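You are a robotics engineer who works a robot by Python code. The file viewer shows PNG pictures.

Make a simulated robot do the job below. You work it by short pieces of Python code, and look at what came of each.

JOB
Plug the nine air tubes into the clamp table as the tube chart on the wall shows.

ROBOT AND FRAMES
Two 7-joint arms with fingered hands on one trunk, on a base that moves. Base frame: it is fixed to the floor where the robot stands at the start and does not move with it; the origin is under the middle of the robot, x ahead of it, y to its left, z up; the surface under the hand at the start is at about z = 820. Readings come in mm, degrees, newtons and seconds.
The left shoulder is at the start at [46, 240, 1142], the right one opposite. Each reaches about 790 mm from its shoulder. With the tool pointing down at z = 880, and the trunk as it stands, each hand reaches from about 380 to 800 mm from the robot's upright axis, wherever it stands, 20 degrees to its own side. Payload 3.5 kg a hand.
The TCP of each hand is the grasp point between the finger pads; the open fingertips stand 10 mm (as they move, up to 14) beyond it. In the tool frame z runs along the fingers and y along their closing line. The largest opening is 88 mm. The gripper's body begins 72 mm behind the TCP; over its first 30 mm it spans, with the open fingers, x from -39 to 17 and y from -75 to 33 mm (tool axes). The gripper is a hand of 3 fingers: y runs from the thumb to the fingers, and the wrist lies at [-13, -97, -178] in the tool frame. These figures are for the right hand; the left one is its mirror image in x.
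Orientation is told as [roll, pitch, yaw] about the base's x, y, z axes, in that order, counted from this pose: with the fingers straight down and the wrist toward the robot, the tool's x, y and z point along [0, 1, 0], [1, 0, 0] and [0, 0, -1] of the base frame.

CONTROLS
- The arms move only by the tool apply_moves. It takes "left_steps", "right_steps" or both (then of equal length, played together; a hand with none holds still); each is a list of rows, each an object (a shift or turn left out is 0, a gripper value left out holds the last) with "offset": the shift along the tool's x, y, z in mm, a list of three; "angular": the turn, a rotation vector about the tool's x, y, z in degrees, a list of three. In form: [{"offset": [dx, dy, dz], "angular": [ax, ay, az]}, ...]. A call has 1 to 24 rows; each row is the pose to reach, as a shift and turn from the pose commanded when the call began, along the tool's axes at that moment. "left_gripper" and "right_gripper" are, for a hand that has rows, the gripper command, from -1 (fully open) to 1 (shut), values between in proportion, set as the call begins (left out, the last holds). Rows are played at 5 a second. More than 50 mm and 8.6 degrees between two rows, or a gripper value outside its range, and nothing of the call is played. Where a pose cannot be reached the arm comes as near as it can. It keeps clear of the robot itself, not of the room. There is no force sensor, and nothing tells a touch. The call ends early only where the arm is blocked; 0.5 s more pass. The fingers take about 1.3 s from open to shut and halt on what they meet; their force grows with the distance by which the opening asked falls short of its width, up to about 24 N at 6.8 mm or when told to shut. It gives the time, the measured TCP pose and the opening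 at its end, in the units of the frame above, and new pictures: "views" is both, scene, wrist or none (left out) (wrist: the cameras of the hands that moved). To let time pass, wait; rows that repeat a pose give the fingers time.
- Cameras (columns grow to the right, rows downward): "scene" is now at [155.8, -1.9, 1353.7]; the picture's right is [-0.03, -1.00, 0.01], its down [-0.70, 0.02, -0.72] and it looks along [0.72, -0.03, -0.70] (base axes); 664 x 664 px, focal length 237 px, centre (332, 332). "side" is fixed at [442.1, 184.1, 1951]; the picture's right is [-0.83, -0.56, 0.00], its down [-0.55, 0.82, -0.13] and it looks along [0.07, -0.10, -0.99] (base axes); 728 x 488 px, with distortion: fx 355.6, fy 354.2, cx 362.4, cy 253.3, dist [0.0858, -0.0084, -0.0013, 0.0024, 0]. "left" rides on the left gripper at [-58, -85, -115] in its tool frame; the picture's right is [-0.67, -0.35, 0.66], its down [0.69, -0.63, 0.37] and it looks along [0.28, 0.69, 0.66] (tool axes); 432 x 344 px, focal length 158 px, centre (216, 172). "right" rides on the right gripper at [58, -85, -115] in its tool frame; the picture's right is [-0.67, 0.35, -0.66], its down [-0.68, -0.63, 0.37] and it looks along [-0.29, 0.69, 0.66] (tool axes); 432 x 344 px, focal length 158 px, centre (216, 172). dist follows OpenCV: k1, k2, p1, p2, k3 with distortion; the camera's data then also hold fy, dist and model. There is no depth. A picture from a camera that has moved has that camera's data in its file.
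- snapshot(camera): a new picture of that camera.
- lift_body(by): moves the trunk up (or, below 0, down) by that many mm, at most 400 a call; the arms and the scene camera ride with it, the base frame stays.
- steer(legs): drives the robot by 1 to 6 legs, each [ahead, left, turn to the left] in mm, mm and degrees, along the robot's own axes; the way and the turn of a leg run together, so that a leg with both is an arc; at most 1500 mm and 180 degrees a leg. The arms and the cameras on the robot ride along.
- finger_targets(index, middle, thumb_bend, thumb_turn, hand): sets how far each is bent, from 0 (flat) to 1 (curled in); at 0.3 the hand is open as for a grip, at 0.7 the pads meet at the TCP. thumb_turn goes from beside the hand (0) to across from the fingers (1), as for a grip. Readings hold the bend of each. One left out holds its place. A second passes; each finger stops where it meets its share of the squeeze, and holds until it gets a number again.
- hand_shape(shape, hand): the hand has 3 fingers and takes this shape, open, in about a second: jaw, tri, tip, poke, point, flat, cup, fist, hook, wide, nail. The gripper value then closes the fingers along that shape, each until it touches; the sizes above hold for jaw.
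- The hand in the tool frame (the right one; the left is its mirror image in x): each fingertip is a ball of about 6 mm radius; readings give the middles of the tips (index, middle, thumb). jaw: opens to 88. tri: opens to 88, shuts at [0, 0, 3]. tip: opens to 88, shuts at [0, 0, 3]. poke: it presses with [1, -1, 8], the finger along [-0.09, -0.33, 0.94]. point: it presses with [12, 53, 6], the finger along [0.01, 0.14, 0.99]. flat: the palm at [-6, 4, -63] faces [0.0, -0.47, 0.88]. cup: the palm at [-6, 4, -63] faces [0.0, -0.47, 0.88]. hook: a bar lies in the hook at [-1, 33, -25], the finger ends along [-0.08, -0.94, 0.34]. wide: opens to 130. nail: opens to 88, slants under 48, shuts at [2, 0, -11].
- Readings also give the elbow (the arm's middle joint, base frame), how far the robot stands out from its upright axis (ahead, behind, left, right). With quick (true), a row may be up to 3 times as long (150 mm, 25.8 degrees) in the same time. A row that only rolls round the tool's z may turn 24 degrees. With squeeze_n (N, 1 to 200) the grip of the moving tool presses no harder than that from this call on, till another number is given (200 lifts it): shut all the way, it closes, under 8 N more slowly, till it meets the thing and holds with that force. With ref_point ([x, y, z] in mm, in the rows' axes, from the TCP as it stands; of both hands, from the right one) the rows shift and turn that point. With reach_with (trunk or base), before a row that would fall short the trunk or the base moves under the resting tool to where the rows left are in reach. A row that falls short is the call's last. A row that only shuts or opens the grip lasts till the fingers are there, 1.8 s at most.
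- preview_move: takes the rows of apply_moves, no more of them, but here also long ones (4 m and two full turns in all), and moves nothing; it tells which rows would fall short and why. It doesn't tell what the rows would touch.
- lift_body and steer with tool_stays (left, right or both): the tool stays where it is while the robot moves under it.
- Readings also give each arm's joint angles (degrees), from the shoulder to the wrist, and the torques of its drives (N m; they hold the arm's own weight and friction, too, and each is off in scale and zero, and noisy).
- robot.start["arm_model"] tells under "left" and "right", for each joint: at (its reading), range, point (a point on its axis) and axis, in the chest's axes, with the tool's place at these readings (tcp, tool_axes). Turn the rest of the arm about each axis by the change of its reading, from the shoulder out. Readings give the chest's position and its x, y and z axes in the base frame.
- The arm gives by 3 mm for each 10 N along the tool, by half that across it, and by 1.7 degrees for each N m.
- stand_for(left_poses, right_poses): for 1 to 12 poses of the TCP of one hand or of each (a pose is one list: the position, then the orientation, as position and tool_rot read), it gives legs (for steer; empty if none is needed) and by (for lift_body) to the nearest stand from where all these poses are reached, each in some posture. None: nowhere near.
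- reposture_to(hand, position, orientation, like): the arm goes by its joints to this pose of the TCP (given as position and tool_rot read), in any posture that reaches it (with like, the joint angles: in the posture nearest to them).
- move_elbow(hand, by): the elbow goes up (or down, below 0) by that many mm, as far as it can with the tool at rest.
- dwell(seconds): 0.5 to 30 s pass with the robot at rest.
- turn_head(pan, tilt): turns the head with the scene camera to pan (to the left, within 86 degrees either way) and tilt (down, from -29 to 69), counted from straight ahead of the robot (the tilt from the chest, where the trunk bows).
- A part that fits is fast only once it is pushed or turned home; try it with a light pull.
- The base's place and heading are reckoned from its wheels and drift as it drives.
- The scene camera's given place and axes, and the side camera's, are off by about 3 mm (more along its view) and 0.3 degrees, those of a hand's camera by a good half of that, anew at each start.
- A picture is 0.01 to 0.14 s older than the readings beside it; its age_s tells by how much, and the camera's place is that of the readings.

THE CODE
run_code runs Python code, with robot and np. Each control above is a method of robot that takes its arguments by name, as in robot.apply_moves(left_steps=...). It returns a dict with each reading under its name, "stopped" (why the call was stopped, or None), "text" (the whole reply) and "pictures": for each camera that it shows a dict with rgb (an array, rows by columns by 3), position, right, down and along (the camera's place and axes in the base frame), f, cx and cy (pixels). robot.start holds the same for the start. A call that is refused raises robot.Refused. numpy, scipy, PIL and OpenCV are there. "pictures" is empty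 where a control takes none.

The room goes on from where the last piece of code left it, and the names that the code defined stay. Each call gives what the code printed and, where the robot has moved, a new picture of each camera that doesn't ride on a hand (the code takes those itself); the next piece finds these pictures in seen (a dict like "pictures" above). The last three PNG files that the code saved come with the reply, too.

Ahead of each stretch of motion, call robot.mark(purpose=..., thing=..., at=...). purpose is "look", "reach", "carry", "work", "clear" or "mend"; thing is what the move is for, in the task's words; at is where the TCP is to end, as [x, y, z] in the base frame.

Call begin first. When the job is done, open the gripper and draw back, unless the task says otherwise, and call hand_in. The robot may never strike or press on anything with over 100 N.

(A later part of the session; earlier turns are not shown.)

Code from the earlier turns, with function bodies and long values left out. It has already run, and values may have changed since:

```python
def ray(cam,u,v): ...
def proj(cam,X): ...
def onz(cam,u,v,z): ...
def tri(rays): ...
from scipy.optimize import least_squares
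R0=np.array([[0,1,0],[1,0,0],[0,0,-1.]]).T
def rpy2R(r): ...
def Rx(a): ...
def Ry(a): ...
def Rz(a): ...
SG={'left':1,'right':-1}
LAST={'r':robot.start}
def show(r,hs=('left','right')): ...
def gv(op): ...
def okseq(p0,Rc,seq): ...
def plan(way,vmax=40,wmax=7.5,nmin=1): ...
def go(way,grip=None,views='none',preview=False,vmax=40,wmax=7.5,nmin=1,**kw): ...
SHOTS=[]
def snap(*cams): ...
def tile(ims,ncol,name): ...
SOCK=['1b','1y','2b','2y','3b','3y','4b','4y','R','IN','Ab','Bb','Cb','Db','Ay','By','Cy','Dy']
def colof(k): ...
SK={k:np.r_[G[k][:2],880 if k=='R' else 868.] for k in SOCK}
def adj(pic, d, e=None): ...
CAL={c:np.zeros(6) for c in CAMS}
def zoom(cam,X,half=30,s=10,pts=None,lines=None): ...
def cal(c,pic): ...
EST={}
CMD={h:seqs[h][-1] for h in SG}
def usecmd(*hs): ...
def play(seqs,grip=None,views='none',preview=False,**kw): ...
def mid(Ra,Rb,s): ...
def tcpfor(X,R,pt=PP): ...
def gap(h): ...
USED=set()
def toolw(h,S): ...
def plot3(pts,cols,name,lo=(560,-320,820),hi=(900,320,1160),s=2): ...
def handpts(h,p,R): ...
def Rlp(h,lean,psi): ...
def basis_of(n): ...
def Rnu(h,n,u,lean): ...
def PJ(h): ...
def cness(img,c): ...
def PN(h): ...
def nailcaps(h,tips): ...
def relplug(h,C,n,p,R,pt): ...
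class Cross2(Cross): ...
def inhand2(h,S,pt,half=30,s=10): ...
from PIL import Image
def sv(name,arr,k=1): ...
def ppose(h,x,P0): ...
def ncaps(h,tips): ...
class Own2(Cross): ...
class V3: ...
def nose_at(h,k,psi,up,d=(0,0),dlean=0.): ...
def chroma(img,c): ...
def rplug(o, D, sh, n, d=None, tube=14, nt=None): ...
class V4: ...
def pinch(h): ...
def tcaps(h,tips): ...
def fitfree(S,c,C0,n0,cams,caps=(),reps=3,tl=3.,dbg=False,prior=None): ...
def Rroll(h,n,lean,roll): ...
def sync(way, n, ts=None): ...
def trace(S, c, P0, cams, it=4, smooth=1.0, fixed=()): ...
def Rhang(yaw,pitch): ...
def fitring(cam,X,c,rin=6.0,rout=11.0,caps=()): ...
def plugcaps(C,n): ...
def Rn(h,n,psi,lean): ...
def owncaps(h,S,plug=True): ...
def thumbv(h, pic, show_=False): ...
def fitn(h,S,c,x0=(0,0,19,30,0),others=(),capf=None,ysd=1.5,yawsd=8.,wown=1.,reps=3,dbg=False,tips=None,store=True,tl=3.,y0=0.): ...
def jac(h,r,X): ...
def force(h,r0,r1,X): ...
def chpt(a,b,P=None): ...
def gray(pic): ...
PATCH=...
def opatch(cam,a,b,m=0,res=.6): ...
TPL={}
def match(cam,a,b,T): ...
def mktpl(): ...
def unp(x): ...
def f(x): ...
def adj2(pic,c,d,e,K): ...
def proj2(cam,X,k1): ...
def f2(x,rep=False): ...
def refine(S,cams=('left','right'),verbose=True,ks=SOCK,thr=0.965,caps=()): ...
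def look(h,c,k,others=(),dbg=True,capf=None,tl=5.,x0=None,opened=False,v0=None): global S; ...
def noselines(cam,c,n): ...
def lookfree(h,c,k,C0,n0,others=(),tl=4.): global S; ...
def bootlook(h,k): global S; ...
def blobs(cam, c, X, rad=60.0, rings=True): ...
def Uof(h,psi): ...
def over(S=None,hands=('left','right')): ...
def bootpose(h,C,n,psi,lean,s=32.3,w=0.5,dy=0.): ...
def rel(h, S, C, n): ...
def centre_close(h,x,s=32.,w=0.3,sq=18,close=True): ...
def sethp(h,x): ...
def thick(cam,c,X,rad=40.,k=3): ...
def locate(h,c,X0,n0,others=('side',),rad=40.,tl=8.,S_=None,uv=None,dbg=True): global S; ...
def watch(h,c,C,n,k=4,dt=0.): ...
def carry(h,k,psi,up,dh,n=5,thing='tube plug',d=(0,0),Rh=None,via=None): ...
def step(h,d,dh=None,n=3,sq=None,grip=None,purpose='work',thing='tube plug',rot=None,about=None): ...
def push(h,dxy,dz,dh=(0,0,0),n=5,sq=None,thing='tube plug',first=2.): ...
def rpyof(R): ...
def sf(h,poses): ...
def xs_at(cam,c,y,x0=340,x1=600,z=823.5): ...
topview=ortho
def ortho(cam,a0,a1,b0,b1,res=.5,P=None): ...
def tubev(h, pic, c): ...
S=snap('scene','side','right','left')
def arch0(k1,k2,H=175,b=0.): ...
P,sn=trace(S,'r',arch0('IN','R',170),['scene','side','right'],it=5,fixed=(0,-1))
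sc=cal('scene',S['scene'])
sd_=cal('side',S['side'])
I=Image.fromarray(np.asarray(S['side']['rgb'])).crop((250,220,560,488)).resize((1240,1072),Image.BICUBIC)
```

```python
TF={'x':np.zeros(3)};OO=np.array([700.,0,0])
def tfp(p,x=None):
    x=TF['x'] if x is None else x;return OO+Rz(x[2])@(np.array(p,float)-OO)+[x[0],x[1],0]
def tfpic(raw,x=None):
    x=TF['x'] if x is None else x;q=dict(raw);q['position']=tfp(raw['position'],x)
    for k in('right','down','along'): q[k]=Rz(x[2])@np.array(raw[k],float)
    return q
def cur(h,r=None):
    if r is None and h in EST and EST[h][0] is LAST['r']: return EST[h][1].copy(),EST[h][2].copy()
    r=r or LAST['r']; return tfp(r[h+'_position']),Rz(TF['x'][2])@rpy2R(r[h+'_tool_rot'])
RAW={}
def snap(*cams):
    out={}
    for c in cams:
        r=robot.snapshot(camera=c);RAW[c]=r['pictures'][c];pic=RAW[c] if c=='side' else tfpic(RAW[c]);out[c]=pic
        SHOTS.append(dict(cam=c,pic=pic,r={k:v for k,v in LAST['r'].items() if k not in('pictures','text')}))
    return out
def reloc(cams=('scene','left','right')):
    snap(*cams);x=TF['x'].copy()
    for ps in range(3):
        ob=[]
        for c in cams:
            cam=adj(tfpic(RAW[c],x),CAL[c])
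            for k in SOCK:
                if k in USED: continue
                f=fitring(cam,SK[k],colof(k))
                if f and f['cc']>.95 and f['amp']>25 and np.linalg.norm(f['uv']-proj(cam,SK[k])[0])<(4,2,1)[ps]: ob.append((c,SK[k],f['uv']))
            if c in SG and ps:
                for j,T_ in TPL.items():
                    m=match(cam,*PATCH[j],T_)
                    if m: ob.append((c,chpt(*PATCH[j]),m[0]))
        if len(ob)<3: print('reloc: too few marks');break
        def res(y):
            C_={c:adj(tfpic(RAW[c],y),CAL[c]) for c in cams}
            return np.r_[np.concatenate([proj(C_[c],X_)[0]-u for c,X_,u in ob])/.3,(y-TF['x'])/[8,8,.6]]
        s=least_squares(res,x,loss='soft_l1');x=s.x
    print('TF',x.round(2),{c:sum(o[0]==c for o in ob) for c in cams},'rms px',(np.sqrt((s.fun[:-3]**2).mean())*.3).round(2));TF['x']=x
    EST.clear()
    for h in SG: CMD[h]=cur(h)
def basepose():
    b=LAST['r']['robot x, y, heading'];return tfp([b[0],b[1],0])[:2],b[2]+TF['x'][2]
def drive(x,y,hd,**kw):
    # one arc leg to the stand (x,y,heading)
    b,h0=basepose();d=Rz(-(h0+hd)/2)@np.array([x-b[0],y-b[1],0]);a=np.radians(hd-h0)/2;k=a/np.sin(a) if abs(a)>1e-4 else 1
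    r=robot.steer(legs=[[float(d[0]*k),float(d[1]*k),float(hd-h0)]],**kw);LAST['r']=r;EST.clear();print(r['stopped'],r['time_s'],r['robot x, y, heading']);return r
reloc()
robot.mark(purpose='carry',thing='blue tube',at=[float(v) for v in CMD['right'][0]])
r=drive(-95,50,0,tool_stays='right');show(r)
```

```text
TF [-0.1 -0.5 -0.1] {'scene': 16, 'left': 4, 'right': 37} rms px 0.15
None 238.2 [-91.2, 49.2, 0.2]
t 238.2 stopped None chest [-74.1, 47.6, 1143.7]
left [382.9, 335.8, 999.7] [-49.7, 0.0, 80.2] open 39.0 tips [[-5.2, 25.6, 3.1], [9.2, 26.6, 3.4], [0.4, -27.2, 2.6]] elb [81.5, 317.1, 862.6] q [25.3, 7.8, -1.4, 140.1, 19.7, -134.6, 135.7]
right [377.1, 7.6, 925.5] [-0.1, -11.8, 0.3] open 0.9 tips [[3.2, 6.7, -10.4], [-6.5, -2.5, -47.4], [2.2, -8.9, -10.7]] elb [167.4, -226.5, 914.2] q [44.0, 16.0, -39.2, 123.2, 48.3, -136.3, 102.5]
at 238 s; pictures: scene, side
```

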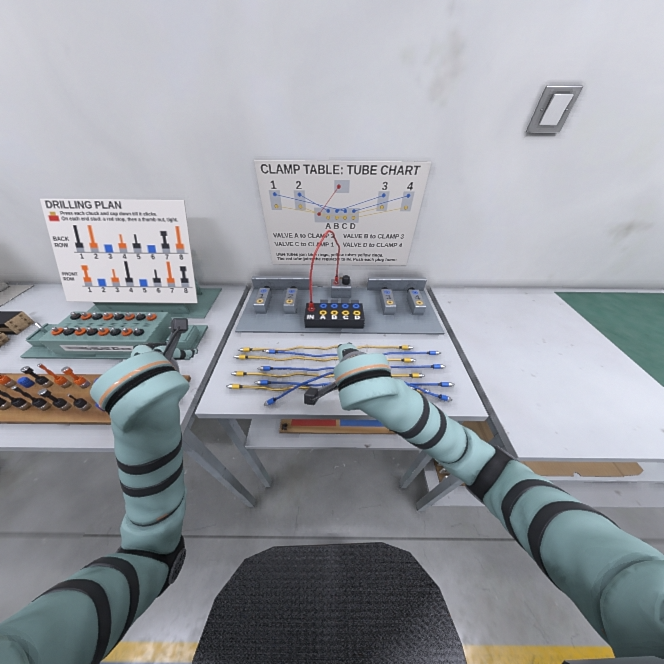

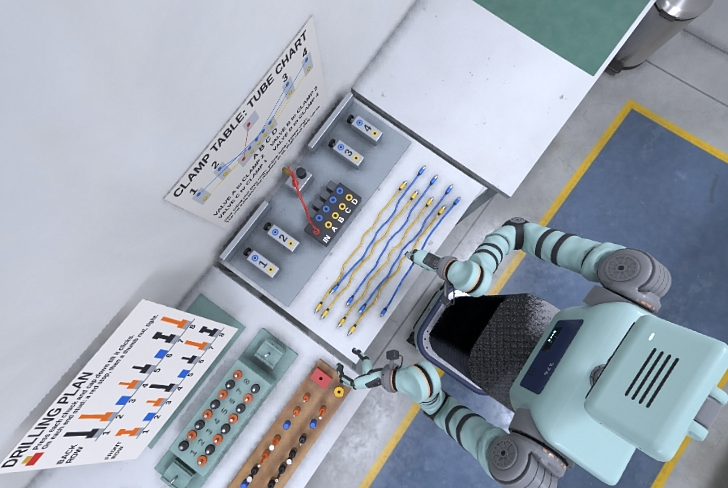

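```python
reloc();S=over();print(gap('right'))
```

```text
TF [ 0.  -0.4 -0.1] {'scene': 16, 'left': 2, 'right': 39} rms px 0.11
15.6
at 238 s; pictures: b.png
```

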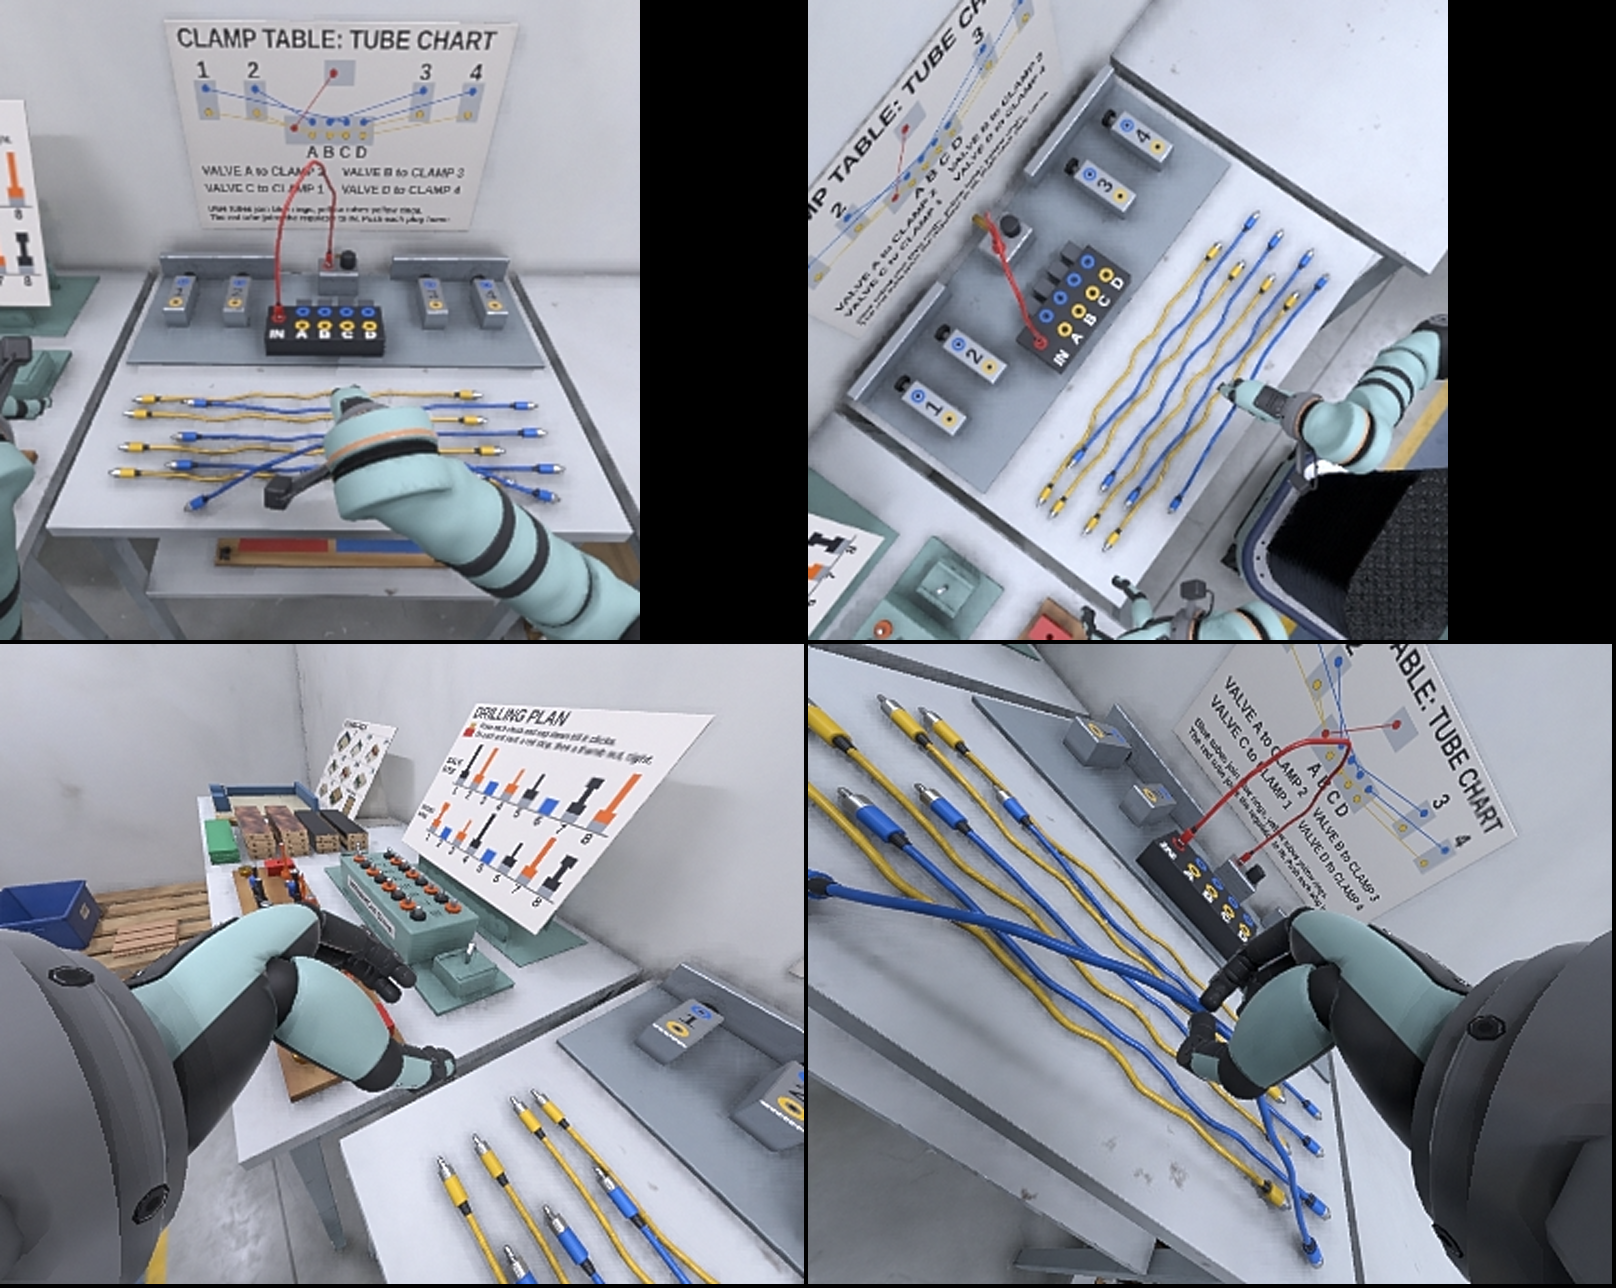

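```python
refine(S,['right','scene'],verbose=False);pR,RR=toolw('right',S);Pp=pR+RR@(PN('right')+[0,0,3])
cams={c:cal(c,S[c]) for c in('scene','side','right')}
B_=tri([ray(cams['side'],200+(1178-808)/2,60+498/2),ray(cams['scene'],172+205/2,150+497/2)]);print(Pp,B_)
P0=np.array([Pp,Pp*.67+B_[0]*.33+[0,0,10],Pp*.33+B_[0]*.67+[0,0,5],B_[0]])
P,sn=trace(S,'b',P0,['scene','side','right'],it=4,fixed=(0,));print(P.round(0).tolist())
tile([zoom(cams[c],P[len(P)//2],hf,int(300/hf),lines=[(P,(0,255,0))]) for c,hf in(('scene',50),('side',50),('right',100))],3,'a.png')
```

```text
[374.1  10.4 934. ] (array([363.3, 173.1, 844.5]), [np.float64(0.13471999693099512), np.float64(0.13471999693104775)])
[[375.0, 11.0, 938.0], [374.0, 22.0, 934.0], [373.0, 34.0, 930.0], [373.0, 45.0, 925.0], [372.0, 56.0, 920.0], [372.0, 67.0, 914.0], [371.0, 78.0, 908.0], [370.0, 89.0, 902.0], [369.0, 100.0, 896.0], [368.0, 110.0, 891.0], [367.0, 119.0, 884.0], [366.0, 128.0, 878.0], [364.0, 137.0, 871.0], [363.0, 145.0, 865.0], [362.0, 153.0, 858.0], [362.0, 161.0, 852.0]]
at 238 s; pictures: a.png
```

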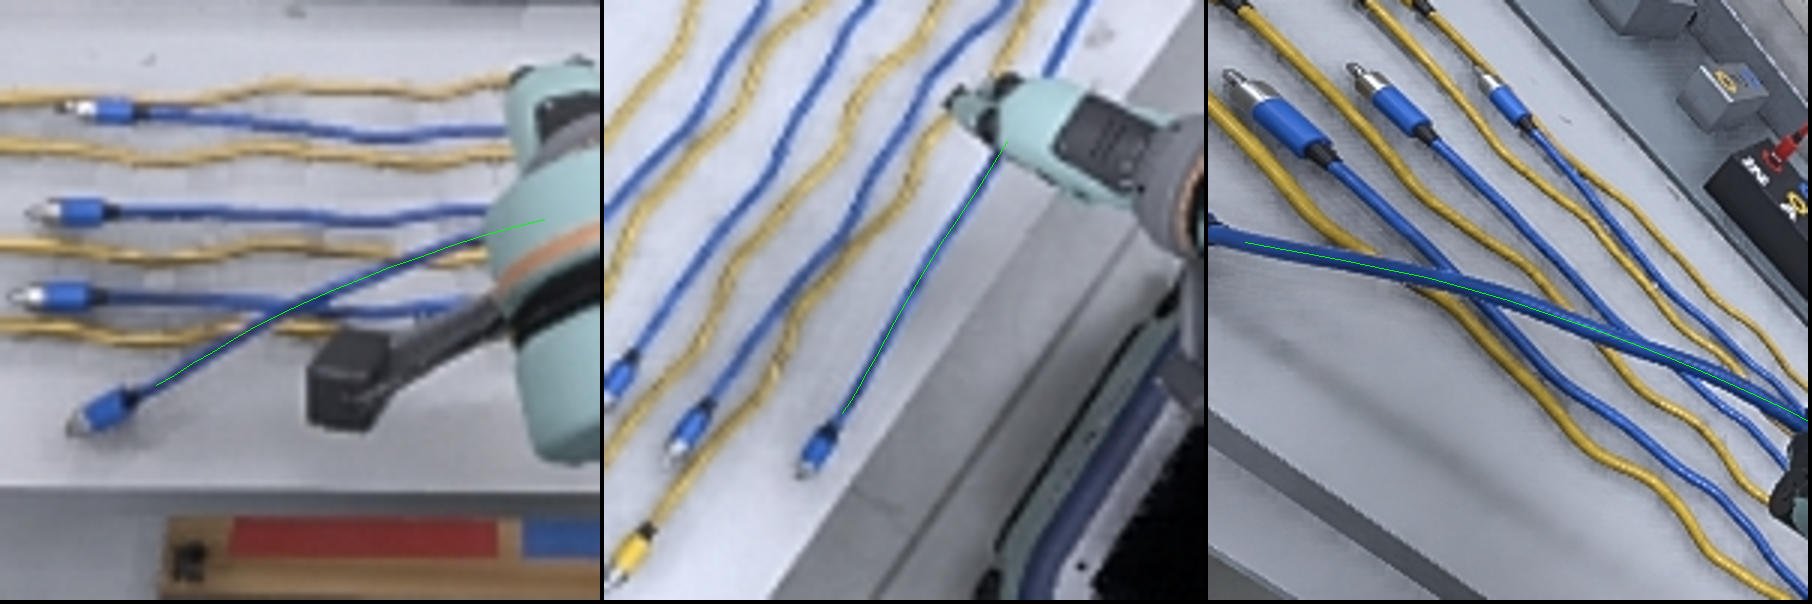

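```python
def Rlean(h,yaw,lean,pitch=0): return Rz(yaw)@Ry(-pitch)@Rx(-SG[h]*lean)@R0
usecmd('left','right');pL,RL=cur('left')
Rc=Rlean('left',-15,40);Xc=np.array([369,100,896.]);pc=Xc+14*Rc[:,2]
way={'left':[(np.array([385,215,975.]),mid(RL,Rc,.75)),(pc-55*Rc[:,2],Rc),(pc,Rc)]}
sq=plan(way);print(len(sq['left']),play(sq,preview=True)['text'])
robot.mark(purpose='reach',thing='blue tube',at=[float(v) for v in pc])
r=play(sq,grip={'left':gv(34)});show(r,['left'])
S=snap('left','scene');p,R=toolw('left',S);T=p+np.array(LAST['r']['left_fingertips'])@R.T
tile([zoom(cal('left',S['left']),Xc,70,5,pts=list(T)+[Xc]),zoom(cal('scene',S['scene']),Xc,70,5,pts=list(T)+[Xc])],2,'a.png')
```

```text
16 every row is in reach
left fingertips at the last pose, as now bent (base frame): [[389.0, 79.0, 887.0], [392.0, 89.0, 877.0], [339.0, 96.0, 883.0]]
t 241.9 stopped None chest [-74.5, 47.7, 1143.5]
left [367.0, 91.8, 885.9] [-40.1, -0.1, -14.9] open 35.2 tips [[-4.7, 22.8, 3.5], [8.0, 22.3, 2.8], [0.1, -23.5, 2.2]] elb [90.9, 360.1, 872.4] q [25.8, 17.7, -14.5, 116.6, 71.0, -90.7, 62.8]
at 242 s; pictures: scene, side, a.png
```

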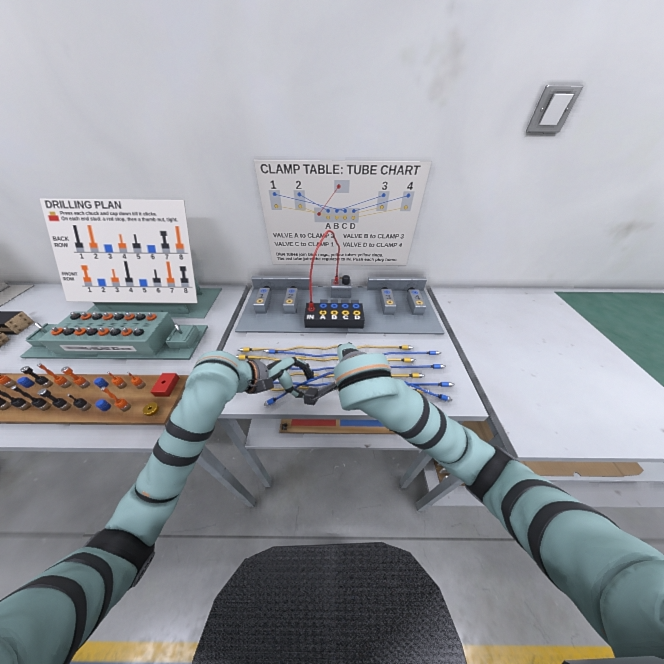

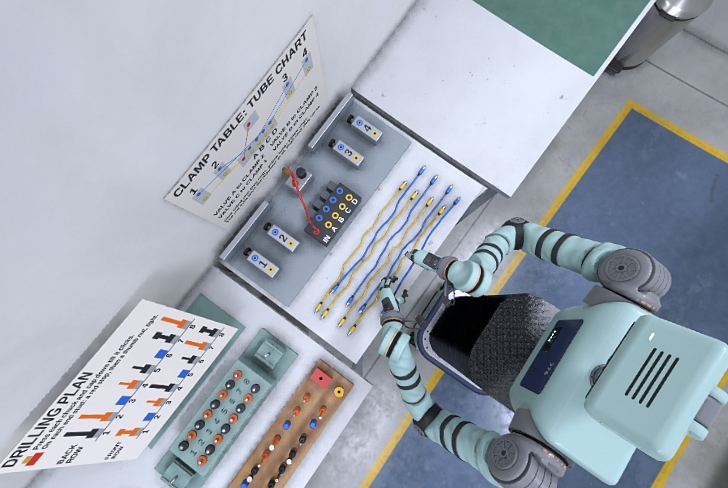

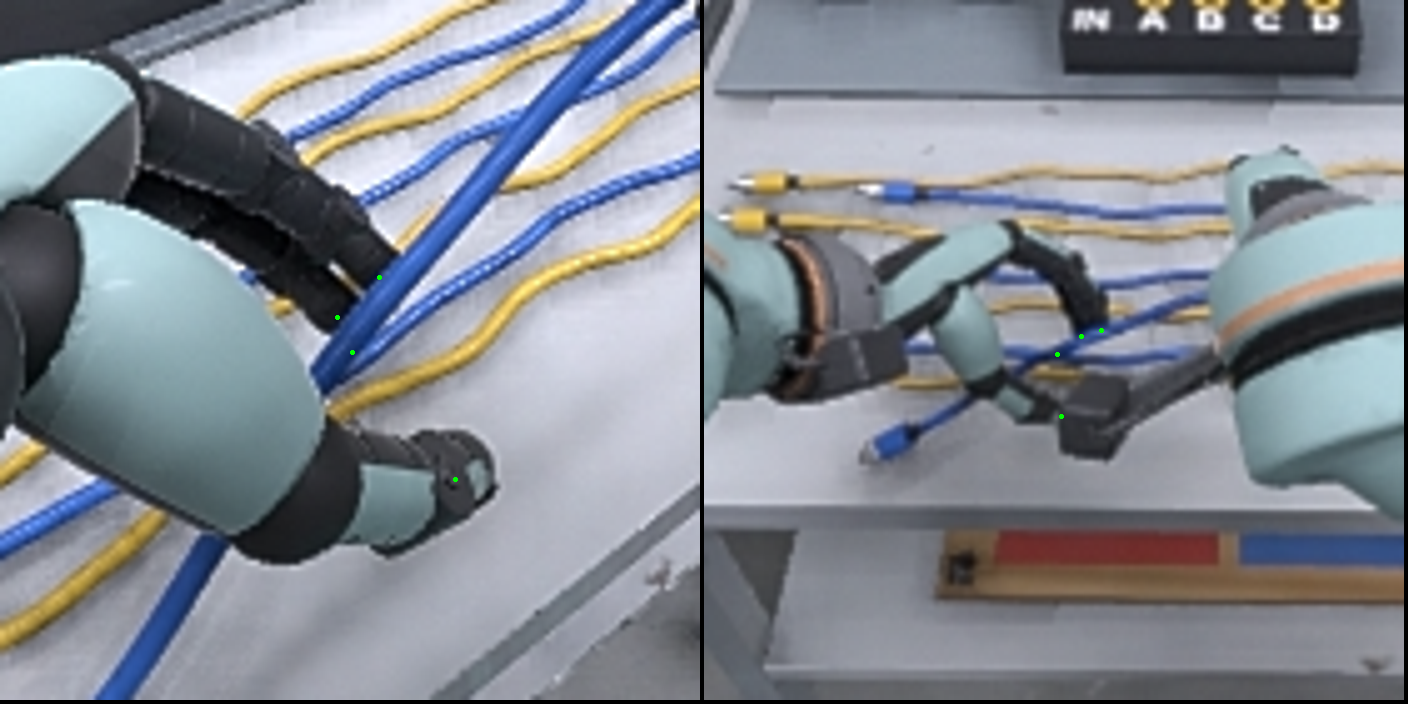

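```python
usecmd('left','right');pL,RL=cur('left')
r=play({'left':[(pL,RL)]},grip={'left':gv(0)},squeeze_n=6);show(r,['left'])
S=snap('left');p,R=toolw('left',S);T=p+np.array(LAST['r']['left_fingertips'])@R.T
tile([zoom(cal('left',S['left']),Xc,70,5,pts=list(T)+[Xc])],2,'a.png')
```

```text
t 244.0 stopped None chest [-74.5, 47.7, 1143.5]
left [367.1, 92.2, 886.0] [-40.1, -0.1, -14.8] open 0.0 tips [[-6.5, 1.5, 3.9], [10.8, -0.8, 3.9], [0.5, -7.2, 3.3]] elb [90.9, 360.1, 872.4] q [25.8, 17.7, -14.5, 116.6, 71.0, -90.8, 62.9]
at 245 s; pictures: scene, side, a.png
```

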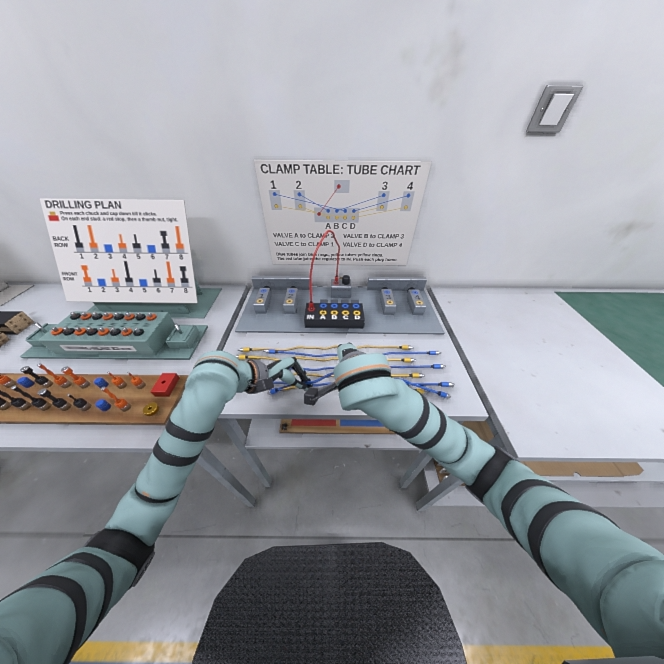

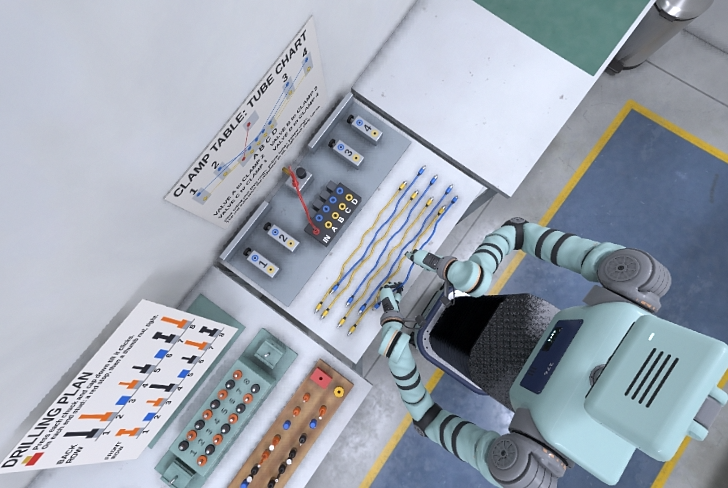

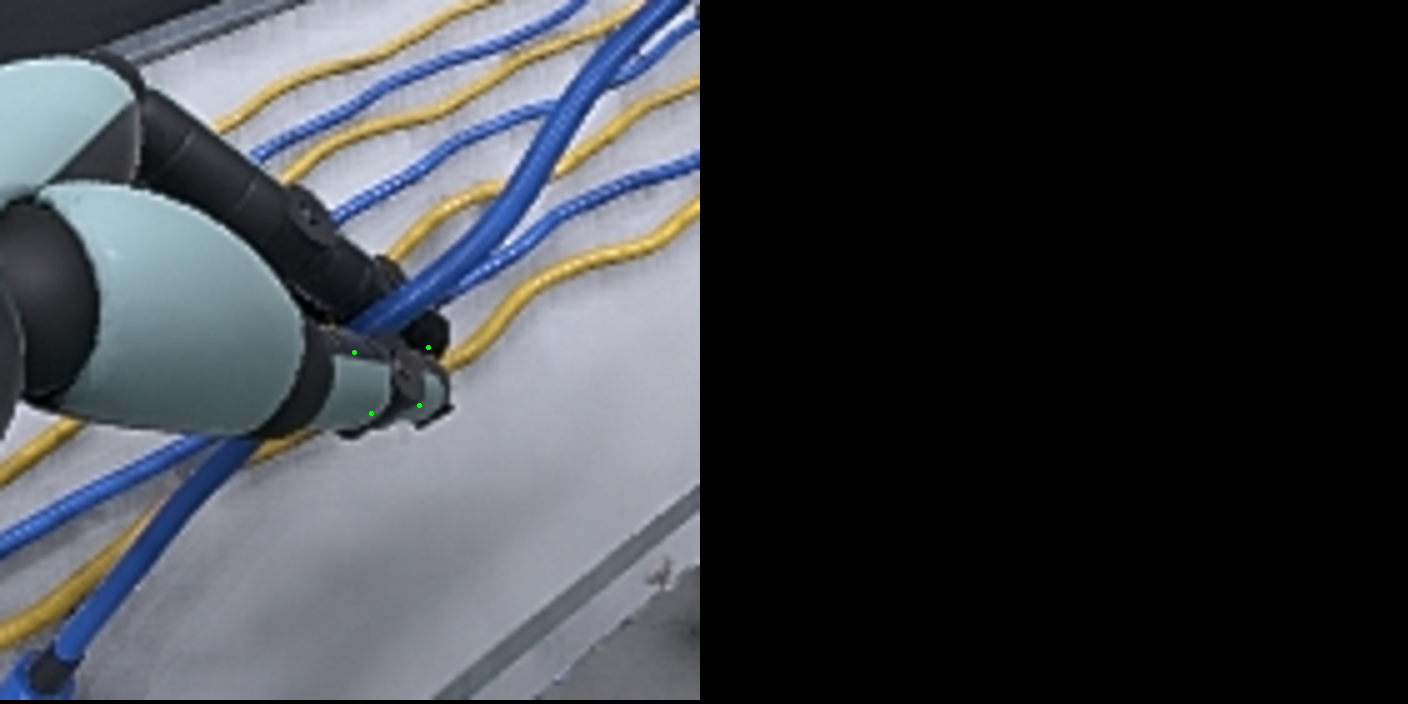

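```python
usecmd('left','right');pL,RL=cur('left');pR,RR=cur('right')
R1=Rlean('left',-10,36);R2=Rlean('left',0,18)
s1=sync({'left':[(np.array([364,98,843.]),R1)],'right':[(np.array([367,8,850.]),Rhang(0,8))]},5)
robot.mark(purpose='carry',thing='blue tube',at=[362.,5.,838.])
print(play(s1,preview=True)['text'][:30]);r=play(s1,grip={'left':gv(4)});show(r,['left'])
usecmd('left','right');pL,RL=cur('left');pR,RR=cur('right');Rr=Rlp('right',55,40)
s2=sync({'left':[(pL,RL),(np.array([363,65,839.]),mid(R1,R2,.4)),(np.array([363,2,838.]),R2)],'right':[(pR+[0,-5,28],RR),(np.array([375,-110,930.]),mid(RR,Rr,.5)),(np.array([390,-230,975.]),Rr)]},12,[0,.2,.55,1])
s2={h:[cur(h)]+s2[h] for h in s2}
print(all(okseq(*cur(h),s2[h]) for h in s2),play(s2,preview=True)['text'][:300]);r=play(s2,grip={'right':gv(24)});show(r)
```

```text
every row is in reach
left fin
t 246.4 stopped None chest [-75.7, 49.2, 1143.4]
left [364.0, 97.5, 843.8] [-36.0, -0.2, -10.1] open 3.9 tips [[-5.2, 6.8, 3.2], [9.6, 7.7, 2.7], [0.2, -8.0, 3.6]] elb [57.3, 355.0, 859.9] q [20.3, 15.7, -16.8, 116.2, 59.4, -86.1, 60.4]
True every row is in reach
left fingertips at the last pose, as now bent (base frame): [[370.0, -4.0, 837.0], [370.0, 10.0, 833.0], [354.0, 1.0, 836.0]]
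right fingertips at the last pose, as now bent (base frame): [[391.0, -235.0, 985.0], [366.0, -253.0, 1010.0], [379.0, -227.0, 985.0]]
t 251.6 stopped None chest [-75.8, 48.1, 1143.6]
left [361.6, 2.7, 839.1] [-18.1, 0.0, 0.3] open 3.9 tips [[-5.2, 6.8, 3.2], [9.6, 7.7, 2.7], [-0.4, -9.0, 3.6]] elb [133.9, 295.9, 883.5] q [37.3, 9.5, -42.3, 109.5, 38.1, -105.9, 97.5]
right [389.1, -229.5, 975.3] [35.1, -0.2, -39.9] open 23.8 tips [[1.0, 17.8, -10.4], [-6.7, -3.8, -39.1], [1.3, -19.7, -11.0]] elb [72.3, -344.0, 899.2] q [22.3, 32.3, 7.8, 135.2, 66.1, -122.1, 114.3]
at 252 s; pictures: scene, side
```

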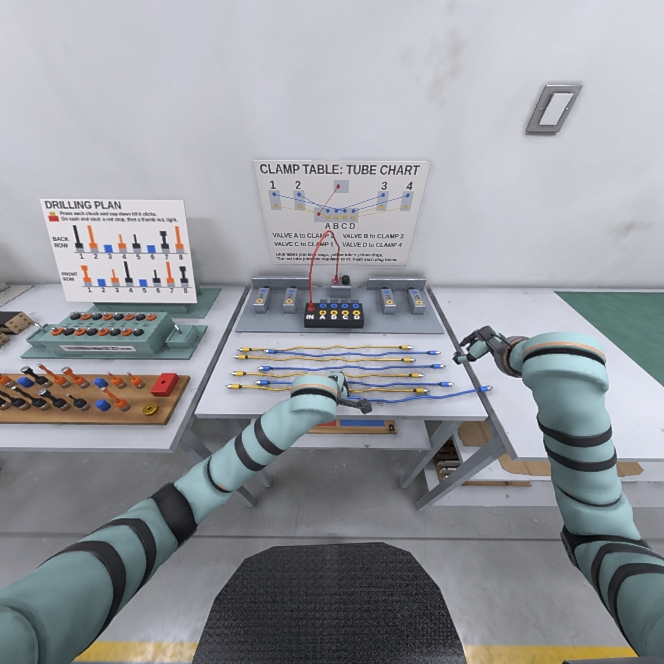

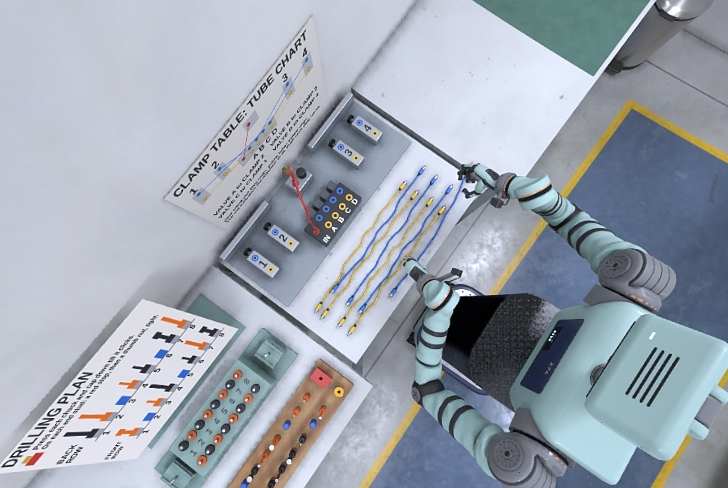

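```python
S=snap('scene','side','left');p,R=toolw('left',S)
tile([topview(cal('scene',S['scene']),320,560),topview(S['side'],320,560)],1,'a.png');tile([zoom(cal('left',S['left']),p,90,4)],1,'b.png')
```

```text
at 252 s; pictures: a.png, b.png
```

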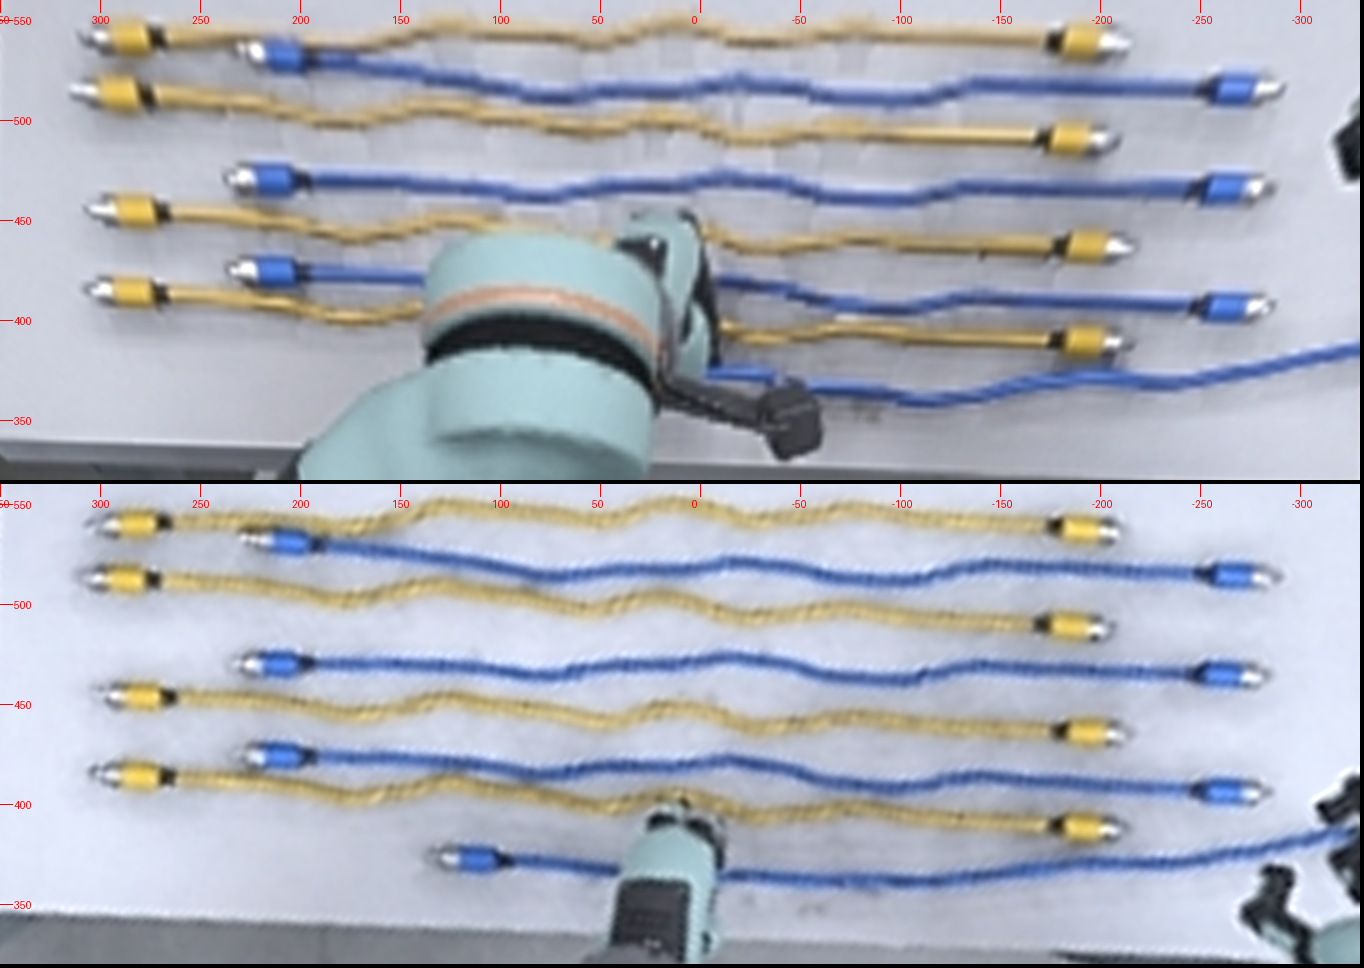

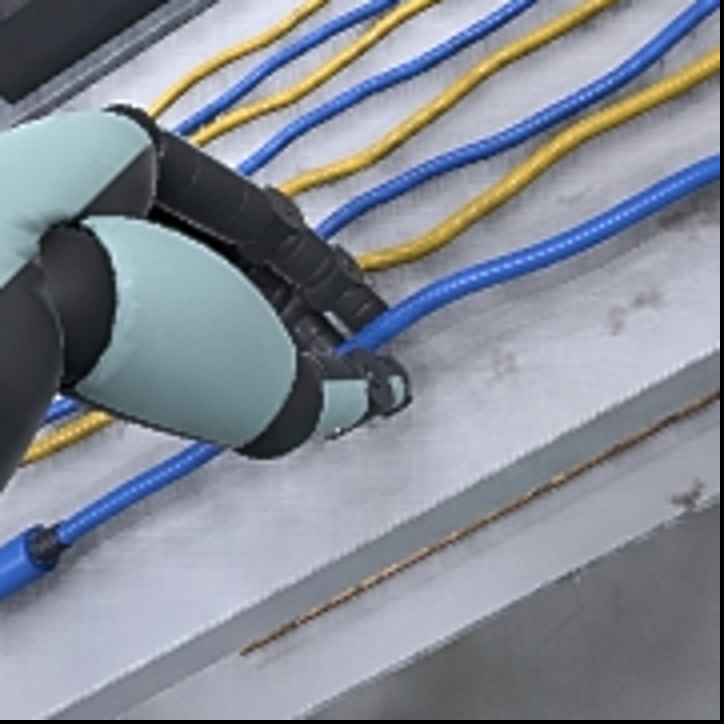

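```python
robot.mark(purpose='mend',thing='blue tube',at=[366.,-168.,828.])
r=robot.hand_shape(shape='tip',hand='right');LAST['r']=r;EST.clear();usecmd('left','right')
pL,RL=cur('left');pR,RR=cur('right');Rpk=Rlean('right',3,28);ph=tcpfor([366,-168,840.],Rpk);Rc=Rlean('left',0,33)
s2=sync({'left':[(pL+[0,0,3],RL),(pL+[0,-3,45],mid(RL,Rc,.4)),(np.array([362,-45,940.]),Rc)],'right':[(pR+[-4,10,-15],mid(RR,Rpk,.25)),(ph+[0,-20,65],mid(RR,Rpk,.75)),(ph,Rpk)]},11,[0,.25,.6,1])
print(all(okseq(*cur(h),s2[h]) for h in s2),play(s2,preview=True)['text'][:300]);r=play(s2,grip={'right':gv(12),'left':gv(34)});show(r);r_free=r
```

```text
True every row is in reach
left fingertips at the last pose, as now bent (base frame): [[369.0, -51.0, 941.0], [369.0, -39.0, 933.0], [352.0, -47.0, 938.0]]
right fingertips at the last pose, as now bent (base frame): [[414.0, -165.0, 841.0], [363.0, -193.0, 874.0], [315.0, -171.0, 842.0]]
t 255.8 stopped None chest [-75.4, 47.9, 1143.2]
left [361.6, -45.3, 941.2] [-32.9, 0.1, 0.3] open 32.1 tips [[-5.4, 21.9, 3.2], [8.2, 22.5, 2.2], [0.2, -22.4, 2.9]] elb [192.7, 295.1, 931.3] q [50.8, 12.3, -42.5, 114.4, 51.2, -106.3, 114.4]
right [365.8, -169.3, 841.9] [28.0, -0.2, 3.0] open 11.0 tips [[0.1, 12.5, 4.0], [-6.7, -3.8, -39.1], [-0.2, -13.6, 2.1]] elb [18.1, -326.5, 874.9] q [11.7, 27.4, 2.3, 119.9, 71.7, -91.1, 52.4]
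at 256 s; pictures: scene, side
```

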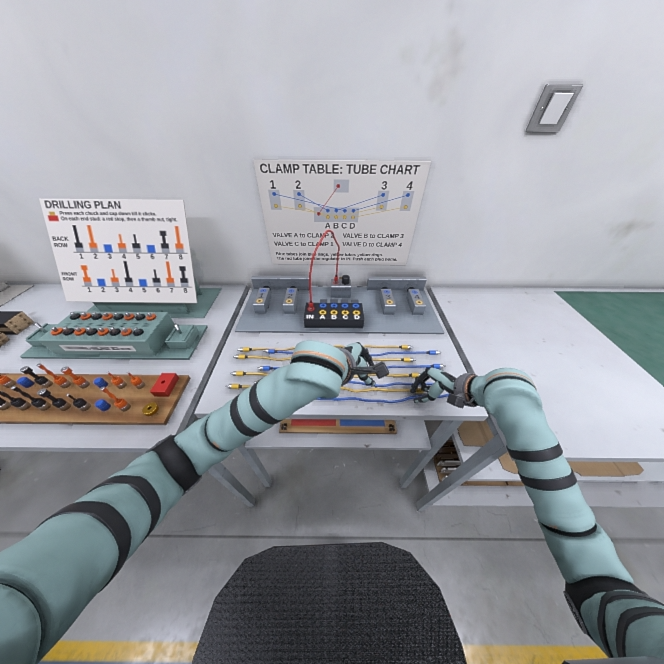

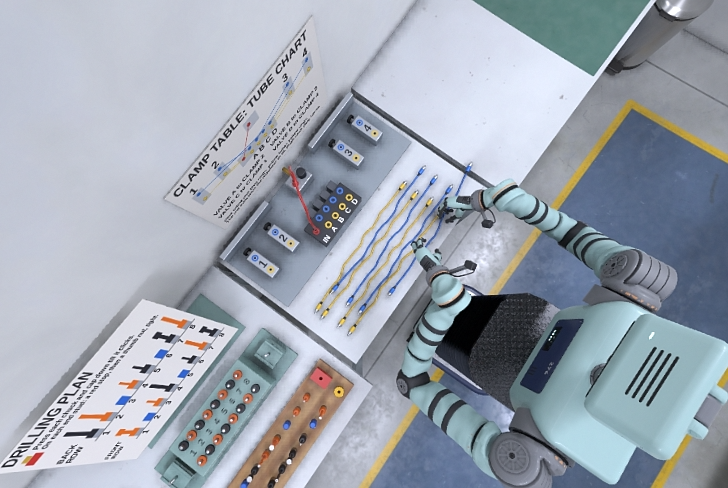

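```python
S=snap('scene','side','left','right');refine(S,['left','right'],verbose=False);p,R=toolw('right',S);T=p+np.array(LAST['r']['right_fingertips'])@R.T;print(T,p-CMD['right'][0])
for y in (-180,-168,-155,-140):
    print(y,[(c,xs_at(cal(c,S[c]),'b',y,340,400),xs_at(cal(c,S[c]),'y',y,350,410)) for c in('right','left')])
tile([topview(cal('right',S['right']),330,430,-260,-60,s=4),topview(cal('left',S['left']),330,430,-260,-60,s=4),topview(S['side'],320,520,-400,200,s=1.33),zoom(cal('right',S['right']),p,50,4,pts=list(T))],2,'a.png')
```

```text
[[ 378.1 -166.1  839.2]
 [ 363.  -193.2  873.9]
 [ 352.1 -168.6  840.6]] [-0.4  0.7 -0. ]
-180 [('right', [], [384.9]), ('left', [371.6], [])]
-168 [('right', [], []), ('left', [370.1], [390.7])]
-155 [('right', [367.8], [391.6]), ('left', [367.7], [390.6])]
-140 [('right', [363.0], [391.9]), ('left', [362.8], [390.8])]
at 256 s; pictures: a.png
```

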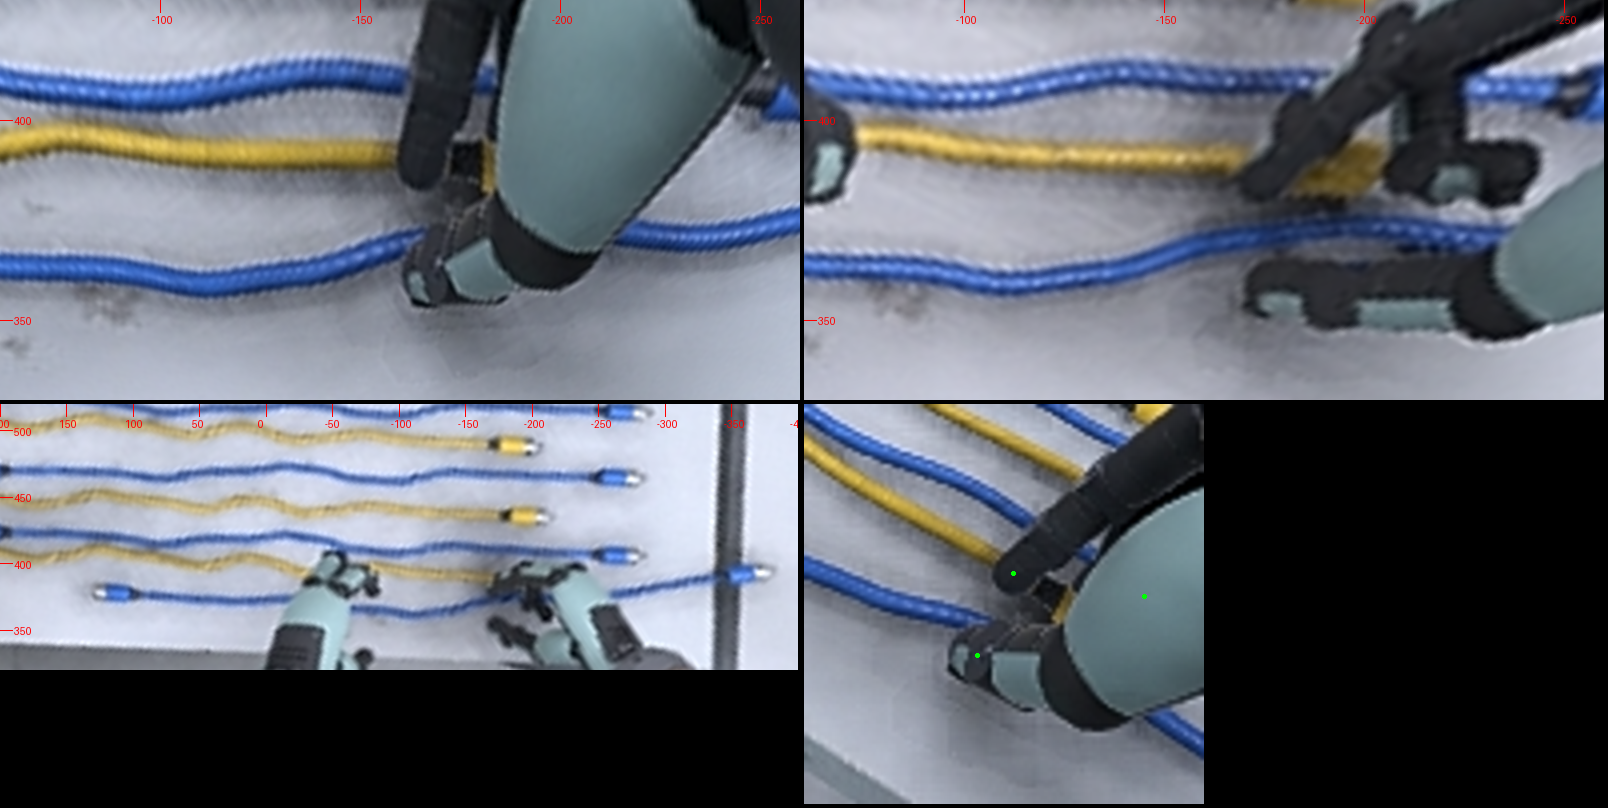

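```python
r=step('right',[2,4,-14.6],n=3,rot=[0,0,6],purpose='reach',thing='blue tube')
r=step('right',[0.6,0,0],n=1,sq=5,grip=1.,purpose='reach',thing='blue tube');print(r['right_opening'],r['right_bend'])
```

```text
t 256.9 None pos [368.0, -166.2, 831.3] cmd [ 368.2 -165.4  828. ] F [-0.4 -0.9  5.6] gap 26.2 [[0.1, 12.5, 4.0], [-6.7, -3.8, -39.1], [-0.2, -13.6, 2.1]]
t 257.7 None pos [368.5, -164.6, 829.9] cmd [ 368.8 -165.4  828. ] F [ 0.1 -0.2  5.6] gap 14.9 [[1.7, 5.1, 4.2], [-6.7, -3.8, -39.1], [2.0, -9.8, 4.2]]
0.1 [0.68, 0.93, 0.7, 1.0]
at 258 s; pictures: scene, side
```

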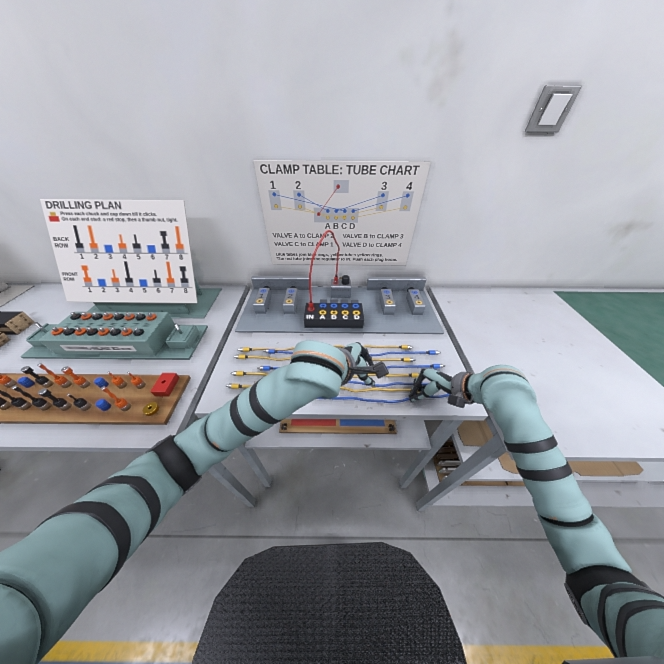

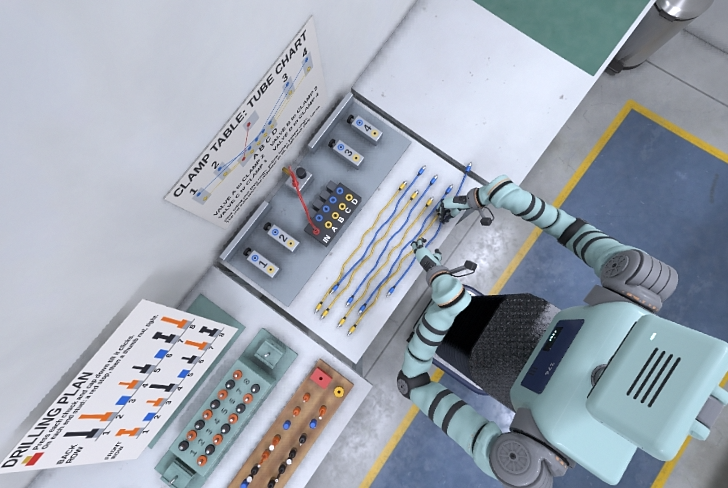

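```python
usecmd('right');p0,Rp=cur('right')
robot.mark(purpose='carry',thing='blue tube',at=[float(v) for v in p0+[0,0,58]])
r=play({'right':[(p0+[0,0,z],Rp) for z in (2,8,18,32,47,58)]});print(r['right_opening'],r['right_bend'],r['right_fingertips'],gap('right'))
S=snap('right','left','scene','side');p,R=toolw('right',S);T=p+np.array(LAST['r']['right_fingertips'])@R.T
tile([zoom(cal(c,S[c]),T[0],60,6,pts=[T[0],T[2]]) for c in('right','left')],2,'a.png')
```

```text
0.1 [0.71, 0.97, 0.7, 1.0] [[1.9, 0.8, 3.0], [-7.6, -2.6, -45.0], [-1.9, -3.2, 2.9]] 5.5
at 263 s; pictures: scene, side, a.png
```

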